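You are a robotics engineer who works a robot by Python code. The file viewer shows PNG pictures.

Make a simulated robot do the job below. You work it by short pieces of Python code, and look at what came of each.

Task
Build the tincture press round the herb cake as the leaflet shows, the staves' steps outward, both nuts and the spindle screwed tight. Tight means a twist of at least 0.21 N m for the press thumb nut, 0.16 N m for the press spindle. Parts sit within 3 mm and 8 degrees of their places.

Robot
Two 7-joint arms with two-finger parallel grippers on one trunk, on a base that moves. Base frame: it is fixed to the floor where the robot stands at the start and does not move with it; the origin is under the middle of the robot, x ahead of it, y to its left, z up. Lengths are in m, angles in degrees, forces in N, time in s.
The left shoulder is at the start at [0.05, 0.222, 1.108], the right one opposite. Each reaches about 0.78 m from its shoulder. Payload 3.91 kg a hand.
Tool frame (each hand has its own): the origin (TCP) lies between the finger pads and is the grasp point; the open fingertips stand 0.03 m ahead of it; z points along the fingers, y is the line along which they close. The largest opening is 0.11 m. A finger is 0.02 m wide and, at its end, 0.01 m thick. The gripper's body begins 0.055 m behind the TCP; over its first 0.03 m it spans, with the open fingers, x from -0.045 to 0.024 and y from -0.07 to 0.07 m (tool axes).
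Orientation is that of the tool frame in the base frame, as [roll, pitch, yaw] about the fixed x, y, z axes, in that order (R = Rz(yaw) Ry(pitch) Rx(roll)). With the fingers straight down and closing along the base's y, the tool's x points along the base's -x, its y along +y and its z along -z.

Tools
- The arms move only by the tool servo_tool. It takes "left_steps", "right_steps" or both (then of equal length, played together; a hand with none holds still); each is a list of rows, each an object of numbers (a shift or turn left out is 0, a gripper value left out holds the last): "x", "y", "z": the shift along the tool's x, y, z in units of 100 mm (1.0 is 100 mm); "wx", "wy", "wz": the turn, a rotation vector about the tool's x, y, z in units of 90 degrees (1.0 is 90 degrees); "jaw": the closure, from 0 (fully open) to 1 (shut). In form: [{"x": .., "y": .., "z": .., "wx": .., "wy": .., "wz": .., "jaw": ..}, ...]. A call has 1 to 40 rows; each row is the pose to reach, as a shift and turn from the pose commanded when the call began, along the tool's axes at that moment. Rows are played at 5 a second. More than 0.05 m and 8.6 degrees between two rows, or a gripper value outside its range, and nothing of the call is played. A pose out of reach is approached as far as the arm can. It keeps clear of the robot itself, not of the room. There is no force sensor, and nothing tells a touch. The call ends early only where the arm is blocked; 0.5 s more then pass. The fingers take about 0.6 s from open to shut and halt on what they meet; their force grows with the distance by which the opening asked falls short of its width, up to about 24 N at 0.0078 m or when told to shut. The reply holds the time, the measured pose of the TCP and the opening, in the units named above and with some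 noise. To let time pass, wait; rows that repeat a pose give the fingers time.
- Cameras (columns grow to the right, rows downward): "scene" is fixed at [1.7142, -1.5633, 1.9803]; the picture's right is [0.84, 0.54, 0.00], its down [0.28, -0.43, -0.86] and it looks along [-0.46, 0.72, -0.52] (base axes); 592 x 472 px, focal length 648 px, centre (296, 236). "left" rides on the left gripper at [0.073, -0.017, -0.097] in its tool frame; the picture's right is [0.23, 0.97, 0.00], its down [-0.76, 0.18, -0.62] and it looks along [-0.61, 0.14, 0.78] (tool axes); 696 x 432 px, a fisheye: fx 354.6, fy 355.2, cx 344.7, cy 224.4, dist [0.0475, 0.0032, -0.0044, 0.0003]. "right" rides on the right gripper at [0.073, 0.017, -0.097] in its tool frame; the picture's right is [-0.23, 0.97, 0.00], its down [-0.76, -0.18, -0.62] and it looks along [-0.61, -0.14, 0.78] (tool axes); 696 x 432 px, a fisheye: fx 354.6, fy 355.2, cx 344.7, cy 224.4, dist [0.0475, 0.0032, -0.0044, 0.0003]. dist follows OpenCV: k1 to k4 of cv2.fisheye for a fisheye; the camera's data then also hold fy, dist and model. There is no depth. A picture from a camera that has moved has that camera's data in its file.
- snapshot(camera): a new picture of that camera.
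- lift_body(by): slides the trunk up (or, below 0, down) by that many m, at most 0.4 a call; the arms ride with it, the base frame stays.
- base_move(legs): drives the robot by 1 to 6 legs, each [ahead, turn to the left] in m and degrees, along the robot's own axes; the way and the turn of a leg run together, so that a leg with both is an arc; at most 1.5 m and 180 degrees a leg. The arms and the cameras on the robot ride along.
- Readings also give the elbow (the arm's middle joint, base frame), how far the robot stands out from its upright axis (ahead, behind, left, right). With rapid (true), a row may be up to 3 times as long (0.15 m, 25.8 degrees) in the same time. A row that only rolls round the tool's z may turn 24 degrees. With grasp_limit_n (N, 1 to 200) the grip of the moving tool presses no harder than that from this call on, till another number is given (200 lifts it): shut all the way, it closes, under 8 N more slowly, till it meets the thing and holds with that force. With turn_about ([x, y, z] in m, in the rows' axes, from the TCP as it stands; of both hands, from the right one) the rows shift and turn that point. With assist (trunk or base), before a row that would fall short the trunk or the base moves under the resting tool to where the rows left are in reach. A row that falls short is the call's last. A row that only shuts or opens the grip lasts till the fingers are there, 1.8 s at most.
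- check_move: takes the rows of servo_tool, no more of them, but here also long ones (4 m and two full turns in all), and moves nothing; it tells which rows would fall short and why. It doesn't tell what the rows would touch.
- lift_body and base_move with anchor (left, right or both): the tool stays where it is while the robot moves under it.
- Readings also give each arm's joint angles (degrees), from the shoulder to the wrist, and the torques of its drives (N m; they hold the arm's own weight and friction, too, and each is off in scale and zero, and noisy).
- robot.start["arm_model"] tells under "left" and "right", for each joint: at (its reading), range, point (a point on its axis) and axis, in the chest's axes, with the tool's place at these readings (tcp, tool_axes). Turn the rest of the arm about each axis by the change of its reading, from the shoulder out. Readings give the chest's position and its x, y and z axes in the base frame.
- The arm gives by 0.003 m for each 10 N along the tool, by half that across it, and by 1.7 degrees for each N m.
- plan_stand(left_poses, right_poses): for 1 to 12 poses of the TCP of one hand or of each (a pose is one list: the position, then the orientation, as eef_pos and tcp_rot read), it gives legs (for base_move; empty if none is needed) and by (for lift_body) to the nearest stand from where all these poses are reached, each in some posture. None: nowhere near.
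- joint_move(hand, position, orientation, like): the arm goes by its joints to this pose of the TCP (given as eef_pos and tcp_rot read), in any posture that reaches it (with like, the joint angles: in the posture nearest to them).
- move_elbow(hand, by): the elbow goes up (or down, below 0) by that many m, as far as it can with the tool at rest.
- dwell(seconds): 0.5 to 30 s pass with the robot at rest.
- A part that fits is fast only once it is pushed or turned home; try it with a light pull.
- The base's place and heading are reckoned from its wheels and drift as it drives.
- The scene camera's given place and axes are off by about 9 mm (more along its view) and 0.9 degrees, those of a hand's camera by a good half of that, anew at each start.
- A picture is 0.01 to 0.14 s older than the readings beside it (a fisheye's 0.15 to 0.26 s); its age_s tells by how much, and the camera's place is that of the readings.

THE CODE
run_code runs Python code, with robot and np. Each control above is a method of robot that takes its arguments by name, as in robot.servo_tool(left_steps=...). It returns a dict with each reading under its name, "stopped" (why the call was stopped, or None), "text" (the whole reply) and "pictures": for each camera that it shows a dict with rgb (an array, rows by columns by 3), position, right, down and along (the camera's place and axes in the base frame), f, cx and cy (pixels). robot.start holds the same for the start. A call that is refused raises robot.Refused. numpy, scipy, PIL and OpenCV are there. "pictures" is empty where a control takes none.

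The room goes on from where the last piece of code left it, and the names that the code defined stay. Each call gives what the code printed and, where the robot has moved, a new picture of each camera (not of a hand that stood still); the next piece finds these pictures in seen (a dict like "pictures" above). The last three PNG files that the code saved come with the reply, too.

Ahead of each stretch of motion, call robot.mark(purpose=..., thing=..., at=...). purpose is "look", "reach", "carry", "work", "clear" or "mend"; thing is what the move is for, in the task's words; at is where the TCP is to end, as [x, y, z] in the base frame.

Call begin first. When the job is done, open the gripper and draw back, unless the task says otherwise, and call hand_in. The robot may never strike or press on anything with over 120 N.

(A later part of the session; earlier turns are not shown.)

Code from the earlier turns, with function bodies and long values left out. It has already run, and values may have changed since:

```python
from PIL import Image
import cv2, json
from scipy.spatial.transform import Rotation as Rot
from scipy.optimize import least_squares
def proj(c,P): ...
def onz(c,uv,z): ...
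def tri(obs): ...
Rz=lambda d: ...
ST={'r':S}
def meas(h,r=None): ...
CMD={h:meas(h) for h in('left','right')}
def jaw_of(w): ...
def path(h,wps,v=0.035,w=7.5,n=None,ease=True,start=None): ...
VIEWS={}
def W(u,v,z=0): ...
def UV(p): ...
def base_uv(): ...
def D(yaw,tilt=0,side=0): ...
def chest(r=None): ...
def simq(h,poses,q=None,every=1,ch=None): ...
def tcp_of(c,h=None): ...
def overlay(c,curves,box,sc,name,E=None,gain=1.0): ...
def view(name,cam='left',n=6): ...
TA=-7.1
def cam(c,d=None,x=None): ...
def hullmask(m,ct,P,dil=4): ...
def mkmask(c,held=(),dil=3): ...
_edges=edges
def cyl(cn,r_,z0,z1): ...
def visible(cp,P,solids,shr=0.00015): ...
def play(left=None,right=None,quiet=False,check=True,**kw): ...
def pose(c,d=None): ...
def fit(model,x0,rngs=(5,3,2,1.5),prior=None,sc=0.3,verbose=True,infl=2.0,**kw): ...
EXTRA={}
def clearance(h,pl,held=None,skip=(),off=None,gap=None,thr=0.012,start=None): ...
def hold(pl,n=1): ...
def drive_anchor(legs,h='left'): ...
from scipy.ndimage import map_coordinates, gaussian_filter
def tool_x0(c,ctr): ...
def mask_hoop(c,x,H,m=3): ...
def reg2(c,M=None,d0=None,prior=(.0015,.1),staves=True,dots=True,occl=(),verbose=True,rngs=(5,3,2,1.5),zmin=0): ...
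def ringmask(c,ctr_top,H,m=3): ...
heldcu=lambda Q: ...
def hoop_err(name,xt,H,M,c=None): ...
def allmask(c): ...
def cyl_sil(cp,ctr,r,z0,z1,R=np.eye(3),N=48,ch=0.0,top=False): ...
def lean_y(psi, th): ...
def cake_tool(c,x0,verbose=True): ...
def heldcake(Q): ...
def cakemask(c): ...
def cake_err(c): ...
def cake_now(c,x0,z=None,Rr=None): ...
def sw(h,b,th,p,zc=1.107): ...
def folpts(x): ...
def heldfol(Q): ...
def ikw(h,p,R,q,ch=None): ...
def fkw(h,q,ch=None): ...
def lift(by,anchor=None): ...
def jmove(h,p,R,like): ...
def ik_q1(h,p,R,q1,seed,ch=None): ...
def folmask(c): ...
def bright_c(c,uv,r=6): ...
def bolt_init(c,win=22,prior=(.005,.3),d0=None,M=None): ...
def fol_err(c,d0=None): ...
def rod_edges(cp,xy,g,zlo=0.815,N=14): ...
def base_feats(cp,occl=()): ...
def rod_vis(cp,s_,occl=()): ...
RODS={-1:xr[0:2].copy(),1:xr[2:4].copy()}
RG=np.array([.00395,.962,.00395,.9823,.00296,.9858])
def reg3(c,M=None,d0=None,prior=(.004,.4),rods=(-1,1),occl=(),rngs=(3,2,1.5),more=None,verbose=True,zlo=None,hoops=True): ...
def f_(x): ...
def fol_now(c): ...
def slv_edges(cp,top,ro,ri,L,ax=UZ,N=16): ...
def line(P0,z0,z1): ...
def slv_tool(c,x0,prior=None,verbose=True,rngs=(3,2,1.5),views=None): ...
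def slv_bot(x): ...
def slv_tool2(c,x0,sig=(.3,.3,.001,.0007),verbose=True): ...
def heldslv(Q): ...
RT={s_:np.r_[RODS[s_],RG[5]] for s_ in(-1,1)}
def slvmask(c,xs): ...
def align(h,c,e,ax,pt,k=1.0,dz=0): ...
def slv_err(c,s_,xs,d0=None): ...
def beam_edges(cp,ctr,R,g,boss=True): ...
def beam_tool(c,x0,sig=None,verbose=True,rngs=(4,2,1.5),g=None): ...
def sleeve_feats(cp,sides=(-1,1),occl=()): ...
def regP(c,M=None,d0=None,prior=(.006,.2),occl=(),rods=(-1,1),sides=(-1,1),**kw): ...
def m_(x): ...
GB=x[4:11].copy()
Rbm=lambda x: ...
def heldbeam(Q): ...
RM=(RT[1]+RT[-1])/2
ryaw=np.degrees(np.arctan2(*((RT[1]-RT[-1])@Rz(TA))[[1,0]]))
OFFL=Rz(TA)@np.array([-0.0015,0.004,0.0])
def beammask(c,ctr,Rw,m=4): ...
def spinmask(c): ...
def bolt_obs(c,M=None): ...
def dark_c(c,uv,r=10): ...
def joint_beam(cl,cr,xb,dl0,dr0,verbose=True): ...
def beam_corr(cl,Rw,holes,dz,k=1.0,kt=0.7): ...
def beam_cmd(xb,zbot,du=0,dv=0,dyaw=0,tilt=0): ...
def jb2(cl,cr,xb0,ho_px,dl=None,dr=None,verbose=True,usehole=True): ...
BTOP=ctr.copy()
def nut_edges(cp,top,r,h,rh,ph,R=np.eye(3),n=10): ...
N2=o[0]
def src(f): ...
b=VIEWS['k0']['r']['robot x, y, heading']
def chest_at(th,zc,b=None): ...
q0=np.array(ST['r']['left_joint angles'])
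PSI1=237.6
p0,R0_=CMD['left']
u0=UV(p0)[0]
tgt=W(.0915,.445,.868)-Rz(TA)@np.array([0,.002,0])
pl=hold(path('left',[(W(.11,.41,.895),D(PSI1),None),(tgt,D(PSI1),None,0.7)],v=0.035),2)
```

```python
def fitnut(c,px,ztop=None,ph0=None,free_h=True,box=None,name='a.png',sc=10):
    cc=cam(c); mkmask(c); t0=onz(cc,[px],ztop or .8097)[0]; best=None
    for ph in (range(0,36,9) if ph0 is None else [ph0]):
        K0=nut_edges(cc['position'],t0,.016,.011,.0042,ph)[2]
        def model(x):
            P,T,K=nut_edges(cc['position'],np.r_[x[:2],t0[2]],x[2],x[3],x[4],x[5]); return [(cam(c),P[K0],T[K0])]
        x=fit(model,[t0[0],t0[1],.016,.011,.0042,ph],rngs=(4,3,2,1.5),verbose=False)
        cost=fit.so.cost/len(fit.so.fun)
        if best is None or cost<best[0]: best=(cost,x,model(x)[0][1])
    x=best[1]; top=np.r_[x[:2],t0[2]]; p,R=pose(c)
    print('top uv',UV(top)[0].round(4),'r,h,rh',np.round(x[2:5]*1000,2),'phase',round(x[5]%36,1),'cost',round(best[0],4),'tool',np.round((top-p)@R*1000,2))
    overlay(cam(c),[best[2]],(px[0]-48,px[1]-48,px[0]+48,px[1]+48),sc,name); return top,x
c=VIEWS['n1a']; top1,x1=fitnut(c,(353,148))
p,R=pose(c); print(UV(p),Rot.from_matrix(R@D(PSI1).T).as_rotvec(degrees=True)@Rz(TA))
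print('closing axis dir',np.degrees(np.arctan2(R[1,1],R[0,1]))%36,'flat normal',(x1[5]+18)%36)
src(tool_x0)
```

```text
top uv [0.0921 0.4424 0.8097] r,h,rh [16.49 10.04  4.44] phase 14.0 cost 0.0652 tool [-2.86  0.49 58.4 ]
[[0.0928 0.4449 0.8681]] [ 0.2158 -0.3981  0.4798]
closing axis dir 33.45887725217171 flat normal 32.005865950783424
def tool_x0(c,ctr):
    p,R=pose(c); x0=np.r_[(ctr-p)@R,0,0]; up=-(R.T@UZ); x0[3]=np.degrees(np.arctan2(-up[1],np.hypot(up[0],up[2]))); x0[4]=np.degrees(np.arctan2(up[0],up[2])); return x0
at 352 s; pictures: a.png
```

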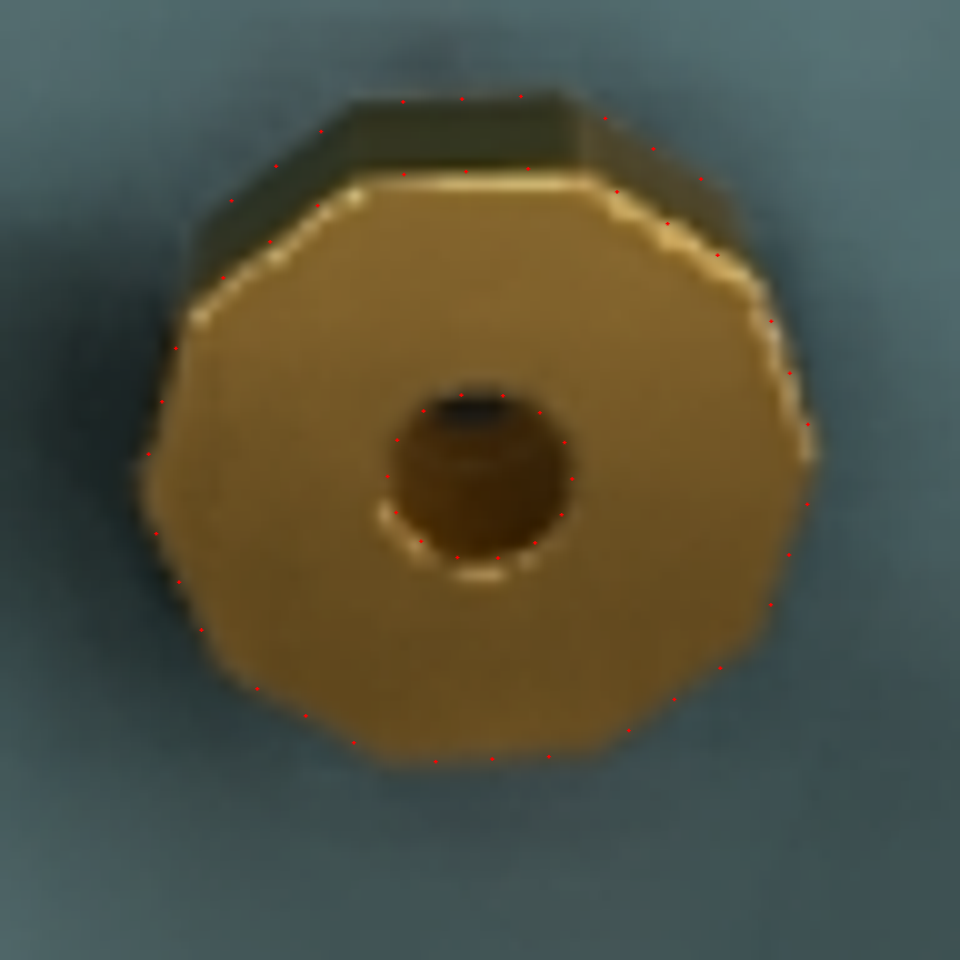

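```python
p,R=CMD['left']
Rn=Rot.from_rotvec(Rz(TA)@np.array([-.2,.42,-1.3]),degrees=True).as_matrix()@R
tgt=p+Rz(TA)@np.array([-.0005,-.0021,-.030])
pl=hold(path('left',[(tgt,Rn,jaw_of(.046))],n=4),2)
play(left=pl)
c=view('n1b'); 
px=proj(cam(c),top1)[0]; print(px); top1b,x1b=fitnut(c,tuple(np.round(px).astype(int)),ph0=14)
P,res=tri([(cam(VIEWS['n1a']),proj(cam(VIEWS['n1a']),top1)[0]),(cam(c),proj(cam(c),top1b)[0])]); p,R=pose(c); print('tri',UV(P).round(4),res,'tool',np.round((P-p)@R*1000,2),UV(p))
```

```text
t 352.8 stopped None base [0.8499, -0.7054, 37.8] chest [0.849, -0.7015, 1.1239]
  left [0.6015, 0.0272, 0.8381] [-180.0, 0.2, 50.3] gap 0.0458 q [69.6, 89.2, -95.1, 47.2, -72.3, 71.5, -32.5] tau [4.87, 6.23, 3.85, -1.98, -0.09, -0.07, 0.07] elb [0.5854, -0.2476, 1.1143]
  err mm (table axes) left [0.2 1.4 0.1] deg [ 0.03 -0.31  0.62]
[356.6494 173.2995]
top uv [0.0914 0.4415 0.8097] r,h,rh [16.73 10.42  4.45] phase 13.5 cost 0.0819 tool [-0.69  0.54 28.25]
tri [[0.0931 0.4469 0.8194]] [array([-0.4, -0. ]), array([0.4, 0. ])] tool [ 4.75 -0.93 18.57] [[0.0913 0.4425 0.838 ]]
at 353 s; pictures: scene, left, a.png
```

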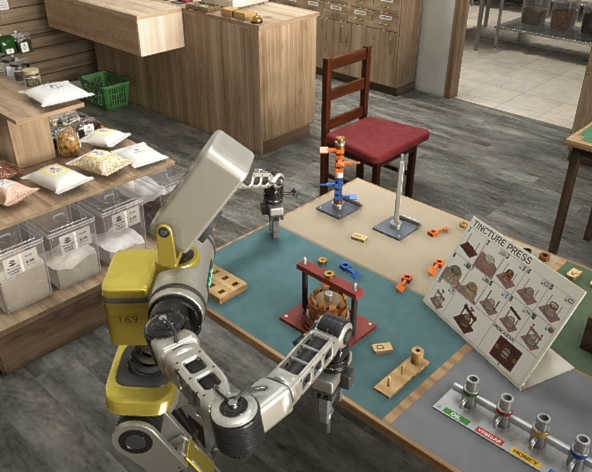

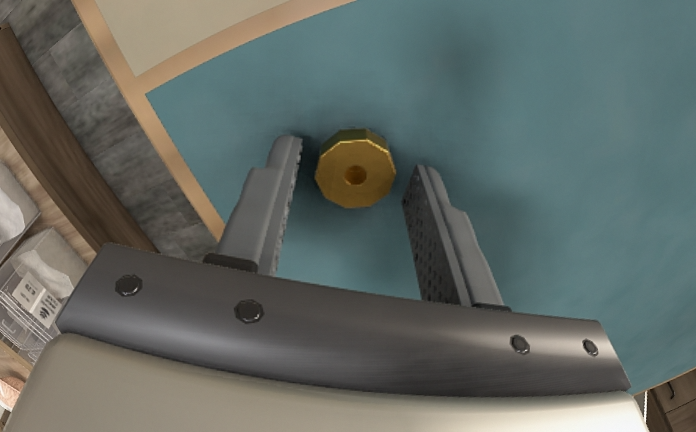

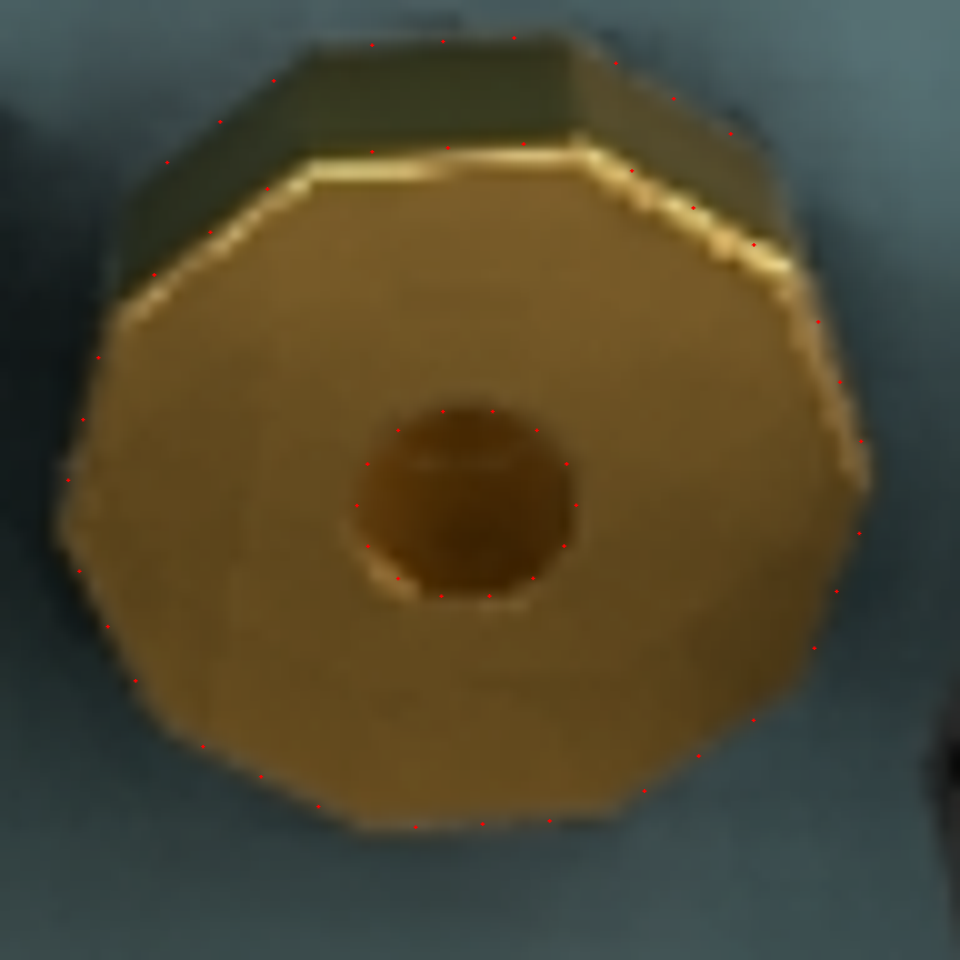

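```python
from scipy.ndimage import map_coordinates
ca,cb=VIEWS['n1a'],VIEWS['n1b']
def planefit(ca,cb,z0,poly,excl=(),free=True,sig=(1.0,8)):
    ga=ca['f32'].mean(2); gb=cb['f32'].mean(2)
    ga=np.log(gaussian_filter(ga,sig[0])+5); gb=np.log(gaussian_filter(gb,sig[0]*1.2)+5)
    ga=ga-gaussian_filter(ga,sig[1]); gb=gb-gaussian_filter(gb,sig[1]*1.2)
    m=np.zeros((432,696),np.uint8); cv2.fillPoly(m,[np.array(poly,np.int32)],1); m&=(cv2.dilate(cb['mask'],np.ones((25,25),np.uint8))==0)
    for x,y,r_ in excl: cv2.circle(m,(x,y),r_,0,-1)
    v,u=np.nonzero(m[::2,::2]); uv=np.c_[u,v]*2.; ib=map_coordinates(gb,[uv[:,1]-.5,uv[:,0]-.5],order=1)
    ma=cv2.dilate(ca['mask'],np.ones((25,25),np.uint8))
    q=proj(cam(ca),onz(cam(cb),uv,z0)); k=(q[:,0]>10)&(q[:,0]<686)&(q[:,1]>10)&(q[:,1]<420); k[k]&=ma[q[k,1].astype(int),q[k,0].astype(int)]==0; uv=uv[k]; ib=ib[k]
    def f(x):
        d=np.r_[x[1:3],0,x[3:6]]; q=proj(cam(ca,d),onz(cam(cb),uv,x[0])); e=map_coordinates(ga,[q[:,1]-.5,q[:,0]-.5],order=1)-ib
        return np.r_[e/0.03/8,x[1:3]/.0006,x[3:6]/np.radians(.1)]
    so=least_squares(f,[z0,0,0,0,0,0],x_scale=1e-3,diff_step=None,loss='soft_l1'); print('z',so.x[0].round(4),np.round(so.x[1:3]*1000,2),np.round(np.degrees(so.x[3:]),2),len(uv),round(so.cost,1),np.sqrt(np.diag(np.linalg.inv(so.jac.T@so.jac)))[0].round(4)); return so.x
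for z0 in(.797,.803,.809): planefit(ca,cb,z0,[(105,10),(680,10),(680,330),(235,215),(160,120)],excl=[(355,168,70)])
for c in(ca,cb): print(c['tcp'][0],tcp_of(c)[0],fkw('left',c['r']['left_joint angles'],chest(c['r']))[0])
im=np.vstack([np.clip((c['f32'][:260,100:560]-20)*2.0,0,255) for c in(ca,cb)]).astype(np.uint8); Image.fromarray(im).resize((1150,1300),Image.BICUBIC).save('a.png')
```

```text
z 0.8006 [-0.25 -0.09] [-0.    0.01  0.  ] 24022 6.4 0.0036
z 0.8006 [-0.24 -0.09] [-0.    0.01  0.  ] 24035 6.4 0.0036
z 0.8006 [-0.25 -0.09] [-0.    0.01  0.  ] 24041 6.4 0.0036
[0.6032 0.0292 0.8678] [0.6043 0.0299 0.8683] [0.6023 0.0295 0.8683]
[0.6015 0.0272 0.8381] [0.602  0.0275 0.8379] [0.6014 0.0273 0.8377]
at 353 s; pictures: a.png
```

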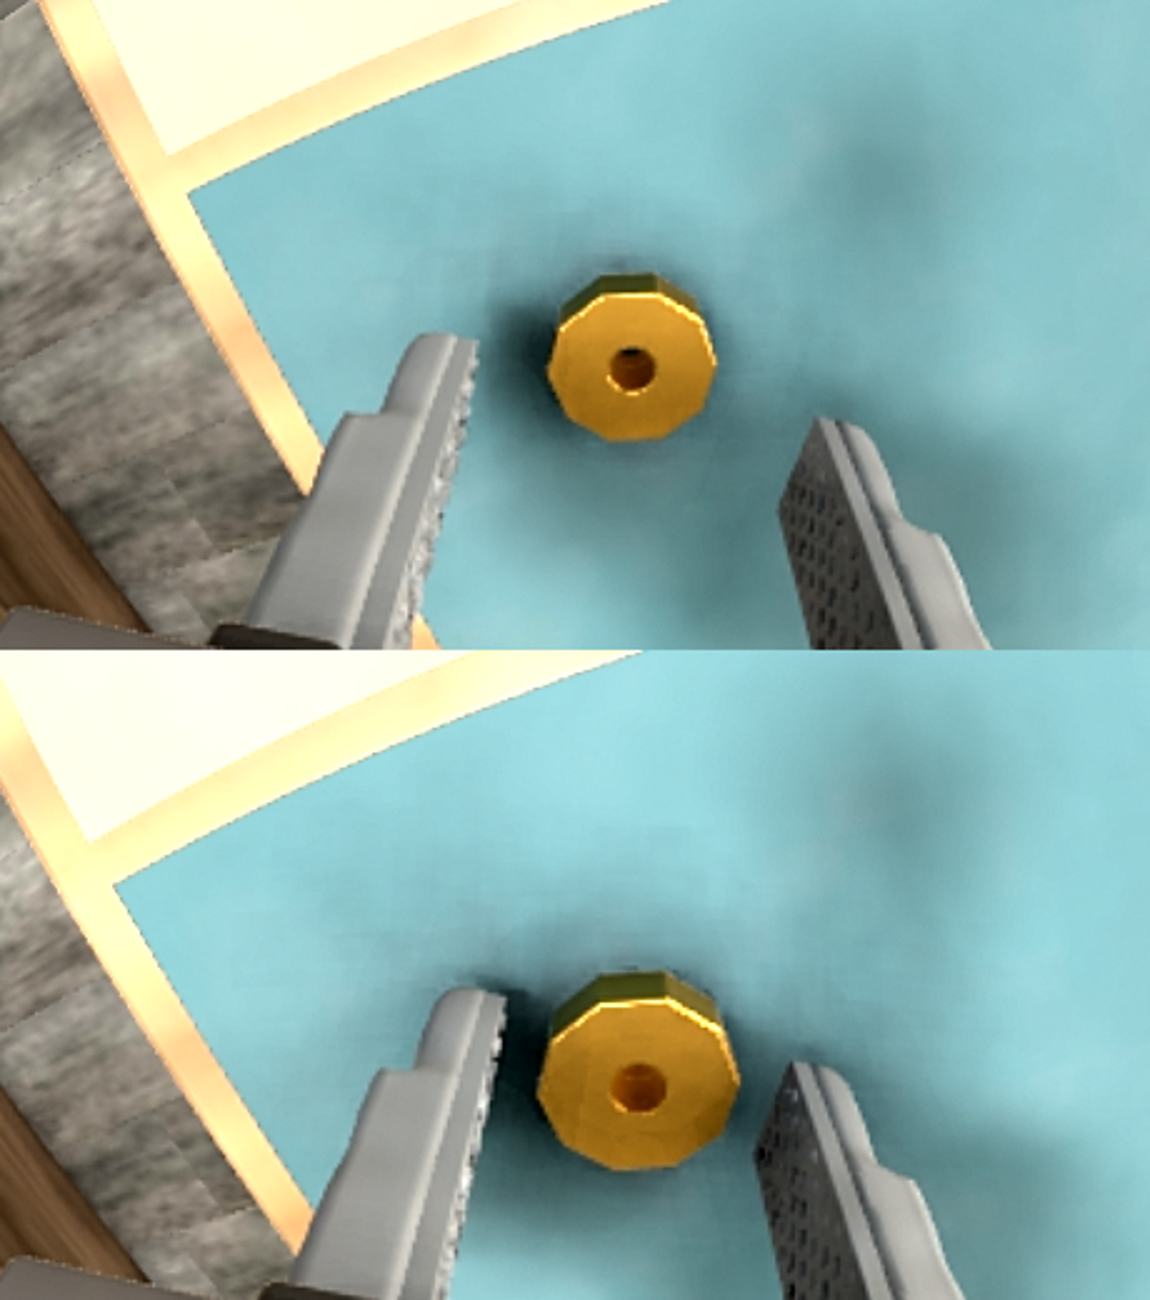

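```python
p,R=CMD['left']
Rn=Rot.from_rotvec([0,0,-.6],degrees=True).as_matrix()@R
pl=path('left',[(p+[0,0,-.0052],Rn,jaw_of(.038))],n=2)
pl=pl+[(pl[-1][0],Rn,1.0)]*2
play(left=pl)
c=view('n1c'); 
px=proj(cam(c),top1b)[0]; print(px); top1c,x1c=fitnut(c,tuple(np.round(px).astype(int)),ph0=13.5,ztop=.8115,sc=9)
```

```text
t 354.3 stopped None base [0.8499, -0.7054, 37.8] chest [0.849, -0.7015, 1.1239]
  left [0.6022, 0.0277, 0.832] [179.9, 0.1, 49.4] gap 0.0291 q [68.9, 88.8, -95.5, 46.8, -71.4, 70.7, -33.7] tau [4.5, 6.14, 3.85, -2.25, -0.04, -0.12, 0.05] elb [0.5861, -0.2499, 1.1119]
  err mm (table axes) left [ 0.8  2.  -0.8] deg [ 0.05 -0.45  0.32]
[355.8065 183.6631]
top uv [0.0923 0.4427 0.8115] r,h,rh [16.42 10.25  4.3 ] phase 17.8 cost 0.0824 tool [ 0.16  0.75 21.11]
at 354 s; pictures: scene, left, a.png
```

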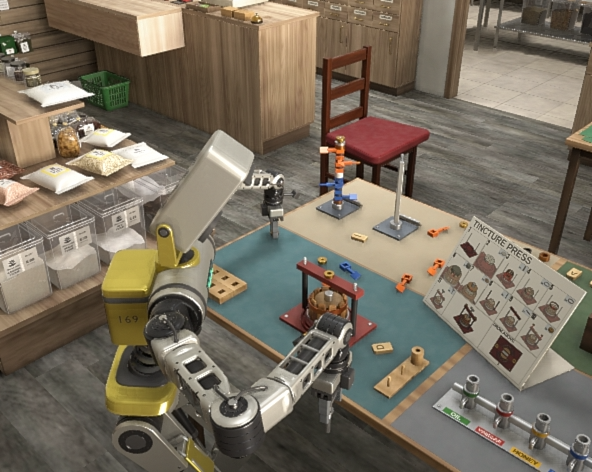

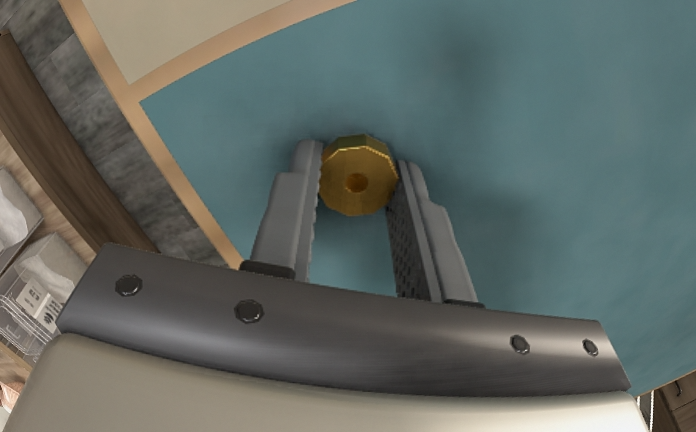

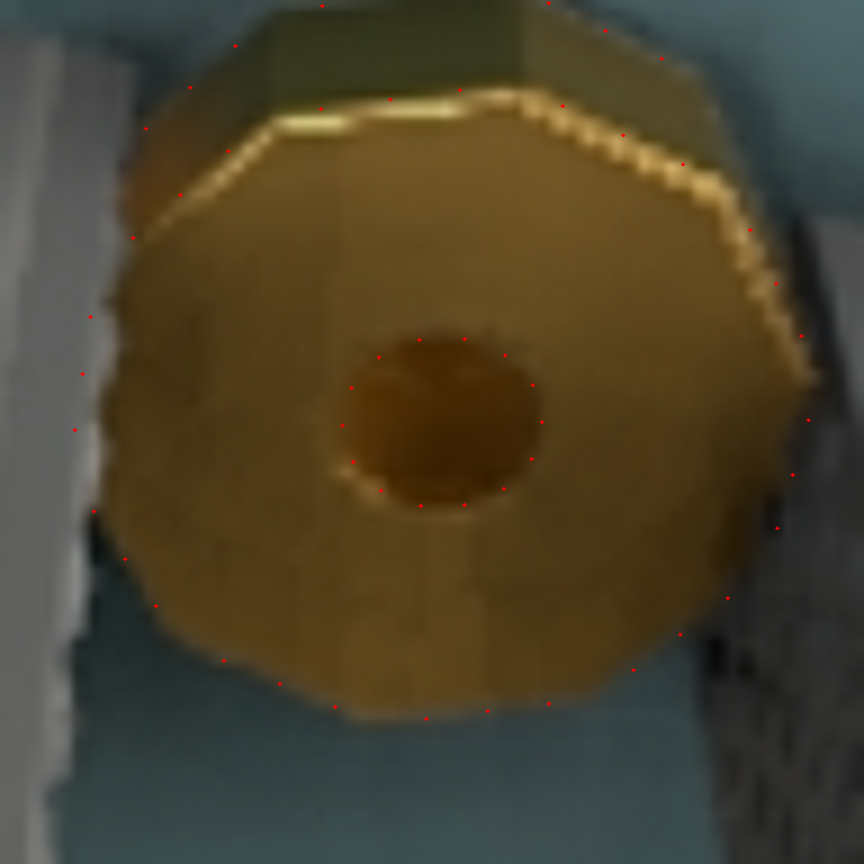

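```python
def crop(c,px,h=48,sc=6,gain=1.6,gam=0.8):
    x,y=int(px[0]),int(px[1]); a=np.pad(c['f32'],((h,h),(h,h),(0,0)))[y:y+2*h,x:x+2*h]
    return np.array(Image.fromarray((np.clip(a/255*gain,0,1)**gam*255).astype(np.uint8)).resize((2*h*sc,2*h*sc),Image.BICUBIC))
ims=[]
for n,c in VIEWS.items():
    if c['cam']=='scene' or 'f32' not in c: continue
    try: cc=cam(c)
    except Exception as e: continue
    for nm,P in(('N1',W(.092,.444,.812)),('N2',N2)):
        d=P-cc['position']; uv=proj(cc,P)[0]
        if 12<uv[0]<684 and 12<uv[1]<300 and d@cc['along']>0:
            m=mkmask(dict(c))
            if m[int(uv[1]),int(uv[0])]==0: ims.append((np.degrees(np.arccos(-d[2]/np.linalg.norm(d))),np.linalg.norm(d),n,nm,c['cam'],uv))
for i in sorted(ims,key=lambda t:t[1])[:40]: print(round(i[0]),round(i[1],3),i[2:5],np.round(i[5]))
```

```text
31 0.137 ('n1c', 'N1', 'left') [355. 181.]
30 0.141 ('n1b', 'N1', 'left') [355. 173.]
25 0.169 ('n1a', 'N1', 'left') [352. 147.]
50 0.22 ('k0', 'N1', 'left') [ 30. 180.]
58 0.221 ('c1', 'N2', 'left') [546. 298.]
50 0.223 ('k1', 'N1', 'left') [ 26. 180.]
35 0.334 ('t2', 'N2', 'left') [338. 205.]
57 0.36 ('v51', 'N2', 'left') [ 46. 223.]
57 0.361 ('v50', 'N2', 'left') [ 47. 222.]
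56 0.363 ('v49', 'N2', 'left') [ 50. 219.]
55 0.368 ('v48', 'N2', 'left') [ 55. 214.]
55 0.369 ('v47', 'N2', 'left') [ 59. 214.]
70 0.424 ('L21', 'N2', 'left') [459. 247.]
71 0.424 ('L22', 'N2', 'left') [459. 247.]
71 0.425 ('L25', 'N2', 'left') [459. 246.]
70 0.425 ('L23', 'N2', 'left') [459. 247.]
70 0.425 ('L26', 'N2', 'left') [459. 244.]
70 0.426 ('L24', 'N2', 'left') [459. 245.]
69 0.428 ('L20', 'N2', 'left') [459. 239.]
68 0.428 ('L19', 'N2', 'left') [459. 235.]
67 0.434 ('L18', 'N2', 'left') [462. 229.]
41 0.441 ('ring', 'N2', 'left') [187. 197.]
41 0.441 ('t1', 'N2', 'left') [188. 196.]
64 0.446 ('v63', 'N2', 'left') [667. 269.]
63 0.45 ('v62', 'N2', 'left') [663. 263.]
62 0.454 ('v61', 'N2', 'left') [658. 258.]
52 0.458 ('b7', 'N2', 'left') [119. 223.]
52 0.459 ('b6', 'N2', 'left') [118. 223.]
43 0.46 ('k7', 'N2', 'left') [144. 239.]
50 0.468 ('b4', 'N2', 'left') [122. 225.]
73 0.471 ('L16', 'N2', 'left') [155. 216.]
68 0.473 ('L15', 'N1', 'left') [344. 230.]
49 0.474 ('b3', 'N2', 'left') [124. 220.]
72 0.476 ('s0', 'N2', 'left') [521. 261.]
71 0.478 ('v39', 'N2', 'left') [521. 255.]
48 0.479 ('b2', 'N2', 'left') [129. 215.]
70 0.482 ('v38', 'N2', 'left') [521. 247.]
69 0.484 ('L15', 'N2', 'left') [166. 190.]
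74 0.494 ('g_B4', 'N2', 'left') [122. 209.]
59 0.5 ('L17', 'N2', 'left') [233. 148.]
at 354 s; pictures: none, as the robot has not moved
```

```python
A=[crop(VIEWS[n],px,24,10,1.8) for n,px in(('L21',(459,247)),('L18',(462,229)),('v51',(46,223)),('s0',(521,261)))]
B=[crop(VIEWS[n],px,40,6,1.8) for n,px in(('c1',(546,298)),('k0',(38,176)),('k1',(34,176)),('n1a',(352,147)))]
Image.fromarray(np.vstack([np.hstack(A),np.hstack(B)])).save('a.png')
```

```text
at 354 s; pictures: a.png
```

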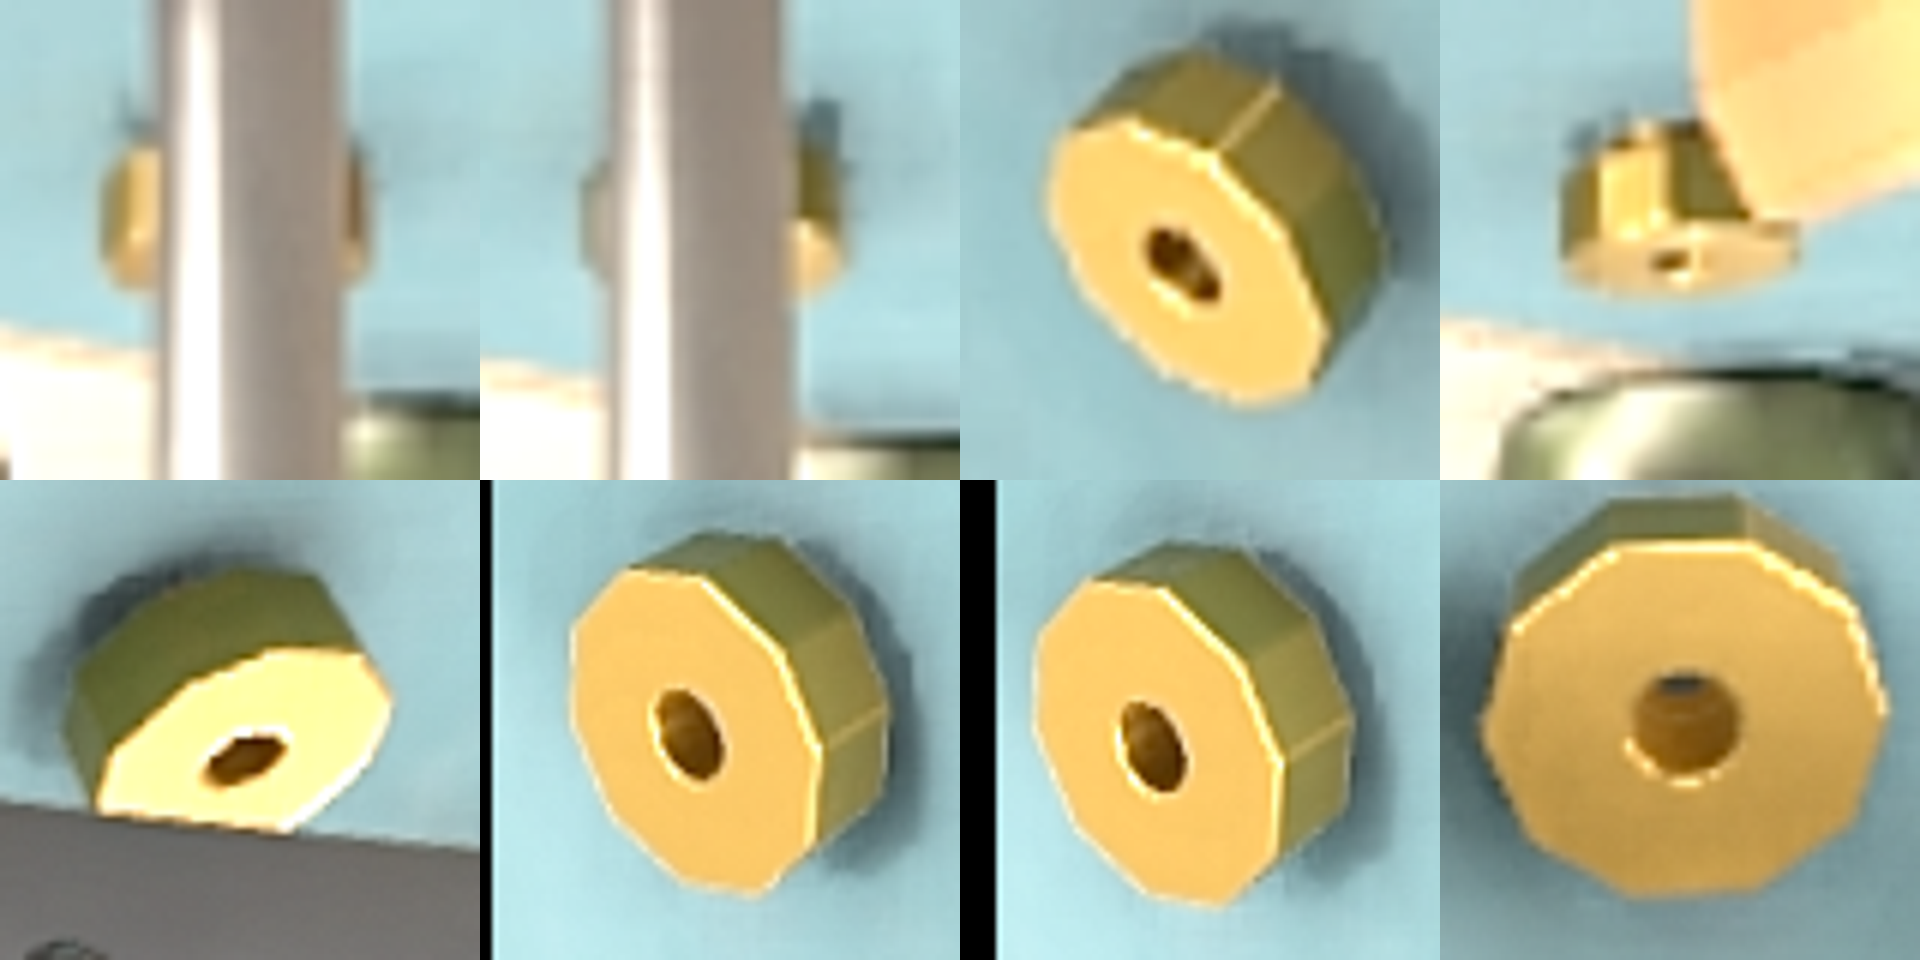

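```python
names=['v51','v50','v49','v47','t2','ring','t1','b7','b6','k7','b3','c1','L17','s1c','s2c']
for n in names: print(n,VIEWS[n]['cam'],None if 'd' not in VIEWS[n] else np.round(VIEWS[n]['d'][:3]*1000,1),UV(cam(VIEWS[n])['position'])[0].round(3),VIEWS[n]['r']['robot x, y, heading'])
def nutview(c,P0,r0=.0157,h=.010,ph0=None):
    """fit top centre on plane, return pixel of the centre and scale"""
    c=dict(c); mkmask(c); cc=cam(c); best=None
    for ph in (range(0,36,9) if ph0 is None else [ph0]):
        K0=nut_edges(cc['position'],P0,r0,h,.0042,ph)[2]
        def model(x):
            P,T,K=nut_edges(cc['position'],np.r_[x[:2],P0[2]],x[2],h*x[2]/r0,.0042*x[2]/r0,x[3]); return [(cam(c),P[K0],T[K0])]
        try: x=fit(model,[P0[0],P0[1],r0,ph],rngs=(4,3,2,1.5),verbose=False)
        except Exception as e: continue
        cost=fit.so.cost/len(fit.so.fun)
        if best is None or cost<best[0]: best=(cost,x,model(x)[0][1])
    x=best[1]; top=np.r_[x[:2],P0[2]]; return top,x,best[0],best[2]
obs=[];ims=[]
for n in names:
    c=VIEWS[n]; top,x,cost,P=nutview(c,np.r_[N2[:2],.812]); cc=cam(c); px=proj(cc,top)[0]
    print(n,UV(top)[0].round(4),'r',round(x[2]*1000,2),'ph',round(x[3]%36,1),'cost',round(cost,3),'camz',round(cc['position'][2],3)); obs.append((cc,px))
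    u,v=np.round(px).astype(int); ims.append(overlay(cc,[P],(u-24,v-24,u+24,v+24),6,None,gain=1.3))
Image.fromarray(np.vstack([np.hstack(ims[i:i+5]) for i in(0,5,10)])).save('a.png')
```

```text
v51 left [ 0.7  1.  -0.4] [0.599 0.284 1.006] [0.9097, -0.7165, 73.6]
v50 left [0.7 1.2 1.6] [0.599 0.284 1.008] [0.9097, -0.7165, 73.6]
v49 left [ 0.   1.4 -0.5] [0.599 0.284 1.013] [0.9097, -0.7165, 73.6]
v47 left [-0.2  1.2  1.1] [0.599 0.285 1.024] [0.9097, -0.7165, 73.6]
t2 left [-0.3 -0.  -0.2] [0.52  0.467 1.085] [0.9286, -0.7063, 18.6]
ring left [ 0.2  0.2 -0.1] [0.569 0.263 1.145] [0.9097, -0.7165, 73.6]
t1 left [ 0.2 -0.1  0.2] [0.569 0.263 1.145] [0.908, -0.7187, 32.5]
b7 left [-2.6  2.2 -0.4] [0.63  0.218 1.09 ] [0.8504, -0.7018, 71.8]
b6 left [-2.2  2.1 -0.4] [0.63  0.218 1.09 ] [0.8503, -0.7018, 71.8]
k7 left [ 0.6  0.2 -2.7] [0.597 0.26  1.148] [0.9286, -0.7063, 18.6]
b3 left [-2.4  1.7 -0. ] [0.623 0.219 1.122] [0.8504, -0.7018, 71.8]
c1 left None [0.153 0.376 0.929] [0.9286, -0.7063, 18.6]
L17 left None [0.235 0.008 1.065] [0.9097, -0.7165, 73.6]
s1c right [-3.1  1.3  1. ] [0.467 0.126 1.227] [0.8504, -0.7017, 71.8]
s2c right [-4.7  1.1 -0.1] [0.641 0.126 1.223] [0.8504, -0.7018, 71.8]
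v51 [0.3298 0.4282 0.812 ] r 16.27 ph 17.9 cost 0.066 camz 1.006
v50 [0.3304 0.428  0.812 ] r 16.24 ph 18.7 cost 0.065 camz 1.008
v49 [0.3312 0.4274 0.812 ] r 16.17 ph 19.7 cost 0.073 camz 1.013
v47 [0.3305 0.4277 0.812 ] r 16.23 ph 19.2 cost 0.059 camz 1.024
t2 [0.3315 0.4267 0.812 ] r 16.1 ph 17.1 cost 0.055 camz 1.085
ring [0.3319 0.428  0.812 ] r 15.86 ph 16.0 cost 0.041 camz 1.145
t1 [0.3318 0.4282 0.812 ] r 15.75 ph 17.2 cost 0.029 camz 1.145
b7 [0.3309 0.4285 0.812 ] r 16.1 ph 14.6 cost 0.057 camz 1.09
b6 [0.3301 0.4276 0.812 ] r 16.02 ph 19.4 cost 0.051 camz 1.09
k7 [0.331  0.4267 0.812 ] r 15.79 ph 20.3 cost 0.04 camz 1.148
b3 [0.3302 0.4279 0.812 ] r 16.0 ph 15.6 cost 0.05 camz 1.122
c1 [0.3304 0.4293 0.812 ] r 15.55 ph 28.3 cost 0.088 camz 0.929
L17 [0.3343 0.4321 0.812 ] r 16.52 ph 19.0 cost 0.083 camz 1.065
s1c [0.3336 0.4294 0.812 ] r 16.83 ph 25.3 cost 0.043 camz 1.227
s2c [0.3309 0.4284 0.812 ] r 15.94 ph 16.7 cost 0.057 camz 1.223
at 354 s; pictures: a.png
```

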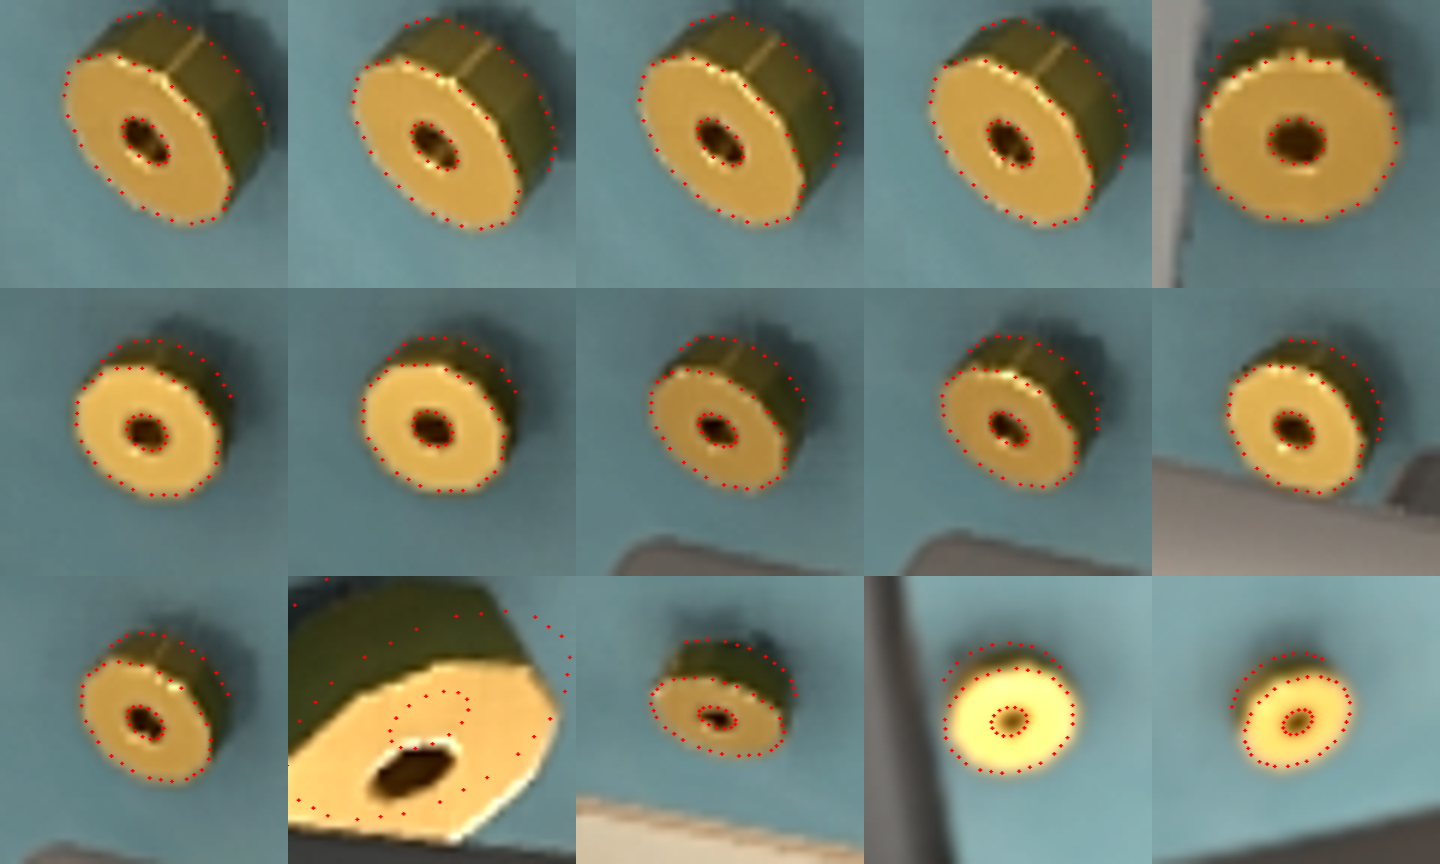

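```python
P,res=tri([o for o,n in zip(obs,names) if n not in('c1','L17','s1c')]); print(UV(P).round(4),res); N2=P.copy()
NT=np.array([.0024,.0003,.0174]); PSW=338
RW=D(PSW); tW=np.r_[RT[-1][:2],1.062]-RW@(NT*[1,1,0])-Rz(TA)@np.array([-.002,.004,0])
p,R=CMD['left']
pl=hold(path('left',[(p+[0,0,.03],R,None,0.6),(W(.20,.365,.975),D(265),None),(W(.37,.255,1.055),D(310),None),(tW,RW,None,0.9)],v=0.04,w=8),2)
clearance('left',pl,off=OFFL,thr=0.05,gap=.03); simq('left',pl,every=4)
robot.mark(purpose='carry',thing='press thumb nut',at=[float(v) for v in np.r_[RT[-1][:2],1.015]])
play(left=pl)
c=view('n1d')
```

```text
[[0.3324 0.4268 0.8136]] [array([ 0.2, -0.2]), array([0. , 0.1]), array([-0.5,  0.4]), array([-0.2,  0. ]), array([0.1, 0.1]), array([0.4, 0.4]), array([0.5, 0.4]), array([0.4, 0.2]), array([-0.4, -0.5]), array([-0.7, -0.3]), array([-0.1, -0.5]), array([-0.1, -0.2])]
rows 19 clearance: {'rod-1': (43.6, 'f-', 15)}
0 [ 70.  90. -94.  49. -74.  73. -33.] err 0.0 0.0 elbow uv [0.1  0.16 1.12]
4 [ 78. 103. -78.  81. -87.  90.  11.] err 0.0 0.0 elbow uv [0.06 0.12 1.14]
8 [ 83. 100. -67. 106. -84. 105.  70.] err 0.0 0.0 elbow uv [0.07 0.13 1.14]
12 [ 88.  83. -62. 118. -77. 113. 130.] err 0.0 0.0 elbow uv [0.14 0.19 1.13]
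16 [ 92.  68. -65. 120. -75. 113. 168.] err 0.0 0.0 elbow uv [0.2  0.22 1.14]
18 [ 92.  68. -65. 120. -75. 113. 168.] err 0.0 0.0 elbow uv [0.2  0.22 1.14]
t 358.4 stopped None base [0.8499, -0.7054, 37.8] chest [0.848, -0.7026, 1.1215]
  left [0.9475, -0.2588, 1.063] [179.8, 0.1, 151.7] gap 0.0291 q [97.7, 68.5, -71.4, 118.9, -74.5, 110.7, 167.5] tau [7.7, -0.42, 4.88, -1.61, -0.1, -0.09, 0.08] elb [0.6856, -0.2039, 1.1462]
  err mm (table axes) left [1.  4.4 1. ] deg [ 0.15 -0.17  0.32]
at 358 s; pictures: scene, left
```

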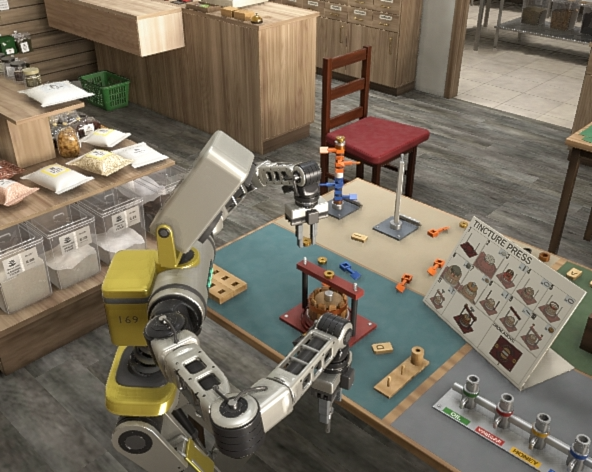

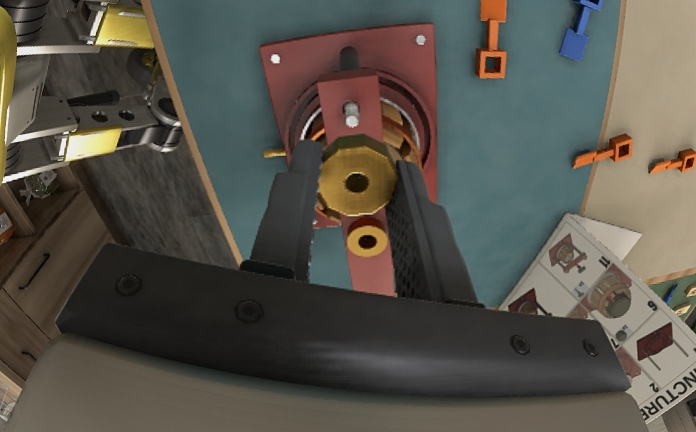

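```python
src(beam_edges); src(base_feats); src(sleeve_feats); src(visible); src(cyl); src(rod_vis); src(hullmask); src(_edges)
print(GB,BTOP,UV(BTOP),ryaw,RG,RODS,RT,RM)
c=VIEWS['n1d']; Image.fromarray(crop(c,(352,150),130,4,1.3,.9)).save('a.png')
```

```text
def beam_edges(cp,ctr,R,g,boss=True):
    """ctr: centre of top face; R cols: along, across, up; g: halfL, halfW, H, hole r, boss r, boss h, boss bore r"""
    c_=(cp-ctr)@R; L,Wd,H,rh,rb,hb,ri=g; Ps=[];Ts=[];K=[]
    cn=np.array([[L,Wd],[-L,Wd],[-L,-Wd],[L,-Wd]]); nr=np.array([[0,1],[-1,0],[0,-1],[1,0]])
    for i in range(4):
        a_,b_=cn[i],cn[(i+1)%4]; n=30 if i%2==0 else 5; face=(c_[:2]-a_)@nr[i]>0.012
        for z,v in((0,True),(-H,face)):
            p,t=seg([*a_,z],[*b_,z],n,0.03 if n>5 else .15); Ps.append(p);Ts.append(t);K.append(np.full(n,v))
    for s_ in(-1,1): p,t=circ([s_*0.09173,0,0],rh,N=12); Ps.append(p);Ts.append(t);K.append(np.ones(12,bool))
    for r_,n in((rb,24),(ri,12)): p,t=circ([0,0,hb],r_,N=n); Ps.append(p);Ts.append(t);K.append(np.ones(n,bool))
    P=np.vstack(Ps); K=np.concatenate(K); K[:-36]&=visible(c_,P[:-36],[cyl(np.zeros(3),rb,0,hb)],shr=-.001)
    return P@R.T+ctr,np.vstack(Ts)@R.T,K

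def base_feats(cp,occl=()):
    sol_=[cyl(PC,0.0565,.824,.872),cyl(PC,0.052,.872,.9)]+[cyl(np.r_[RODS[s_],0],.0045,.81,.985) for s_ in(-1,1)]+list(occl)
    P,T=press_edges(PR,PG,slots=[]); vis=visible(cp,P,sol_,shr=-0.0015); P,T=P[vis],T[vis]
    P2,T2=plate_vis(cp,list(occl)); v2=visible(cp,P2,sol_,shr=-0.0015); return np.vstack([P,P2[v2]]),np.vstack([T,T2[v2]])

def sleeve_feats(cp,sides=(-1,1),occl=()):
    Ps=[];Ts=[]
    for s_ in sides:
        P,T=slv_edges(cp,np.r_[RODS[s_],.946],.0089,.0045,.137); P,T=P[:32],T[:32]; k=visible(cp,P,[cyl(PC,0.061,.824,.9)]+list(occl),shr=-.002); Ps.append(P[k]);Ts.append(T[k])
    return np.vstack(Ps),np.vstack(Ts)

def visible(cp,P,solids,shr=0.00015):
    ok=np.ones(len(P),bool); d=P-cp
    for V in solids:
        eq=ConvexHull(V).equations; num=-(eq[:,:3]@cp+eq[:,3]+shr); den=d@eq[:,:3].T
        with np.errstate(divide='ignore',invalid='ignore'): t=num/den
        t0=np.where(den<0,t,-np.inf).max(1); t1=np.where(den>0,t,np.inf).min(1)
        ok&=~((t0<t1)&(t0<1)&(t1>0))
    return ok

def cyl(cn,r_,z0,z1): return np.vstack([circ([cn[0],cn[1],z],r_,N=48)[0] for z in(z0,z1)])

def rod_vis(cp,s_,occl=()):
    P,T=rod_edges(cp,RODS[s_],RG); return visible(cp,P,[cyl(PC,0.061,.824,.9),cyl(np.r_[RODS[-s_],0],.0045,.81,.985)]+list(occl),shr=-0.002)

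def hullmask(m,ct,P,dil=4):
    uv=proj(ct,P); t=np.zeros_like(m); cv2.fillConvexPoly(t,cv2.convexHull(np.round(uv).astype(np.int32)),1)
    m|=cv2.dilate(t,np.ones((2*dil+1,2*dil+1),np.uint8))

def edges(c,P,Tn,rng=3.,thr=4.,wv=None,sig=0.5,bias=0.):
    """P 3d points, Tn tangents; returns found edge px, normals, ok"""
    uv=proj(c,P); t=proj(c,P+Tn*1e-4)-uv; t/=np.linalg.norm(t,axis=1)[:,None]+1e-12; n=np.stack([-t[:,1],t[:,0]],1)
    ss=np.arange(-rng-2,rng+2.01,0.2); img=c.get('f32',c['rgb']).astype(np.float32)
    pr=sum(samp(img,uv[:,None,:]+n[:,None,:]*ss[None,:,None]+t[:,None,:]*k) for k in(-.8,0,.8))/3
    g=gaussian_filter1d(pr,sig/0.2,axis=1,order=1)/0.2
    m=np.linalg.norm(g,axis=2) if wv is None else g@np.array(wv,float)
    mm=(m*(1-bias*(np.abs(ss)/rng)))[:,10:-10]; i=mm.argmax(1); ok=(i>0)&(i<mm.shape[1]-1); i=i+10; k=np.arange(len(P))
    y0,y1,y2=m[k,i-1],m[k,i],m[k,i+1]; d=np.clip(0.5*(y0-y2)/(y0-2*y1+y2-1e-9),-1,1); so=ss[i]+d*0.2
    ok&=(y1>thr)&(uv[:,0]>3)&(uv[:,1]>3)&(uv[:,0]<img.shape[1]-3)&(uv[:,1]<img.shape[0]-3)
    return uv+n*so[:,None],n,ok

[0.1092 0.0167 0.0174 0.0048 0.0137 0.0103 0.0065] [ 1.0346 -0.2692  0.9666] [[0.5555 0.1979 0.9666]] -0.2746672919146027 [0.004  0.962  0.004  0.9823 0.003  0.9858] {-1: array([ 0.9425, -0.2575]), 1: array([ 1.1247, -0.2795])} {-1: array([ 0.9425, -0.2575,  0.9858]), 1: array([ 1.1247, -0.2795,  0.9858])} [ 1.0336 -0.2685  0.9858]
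at 358 s; pictures: a.png
```

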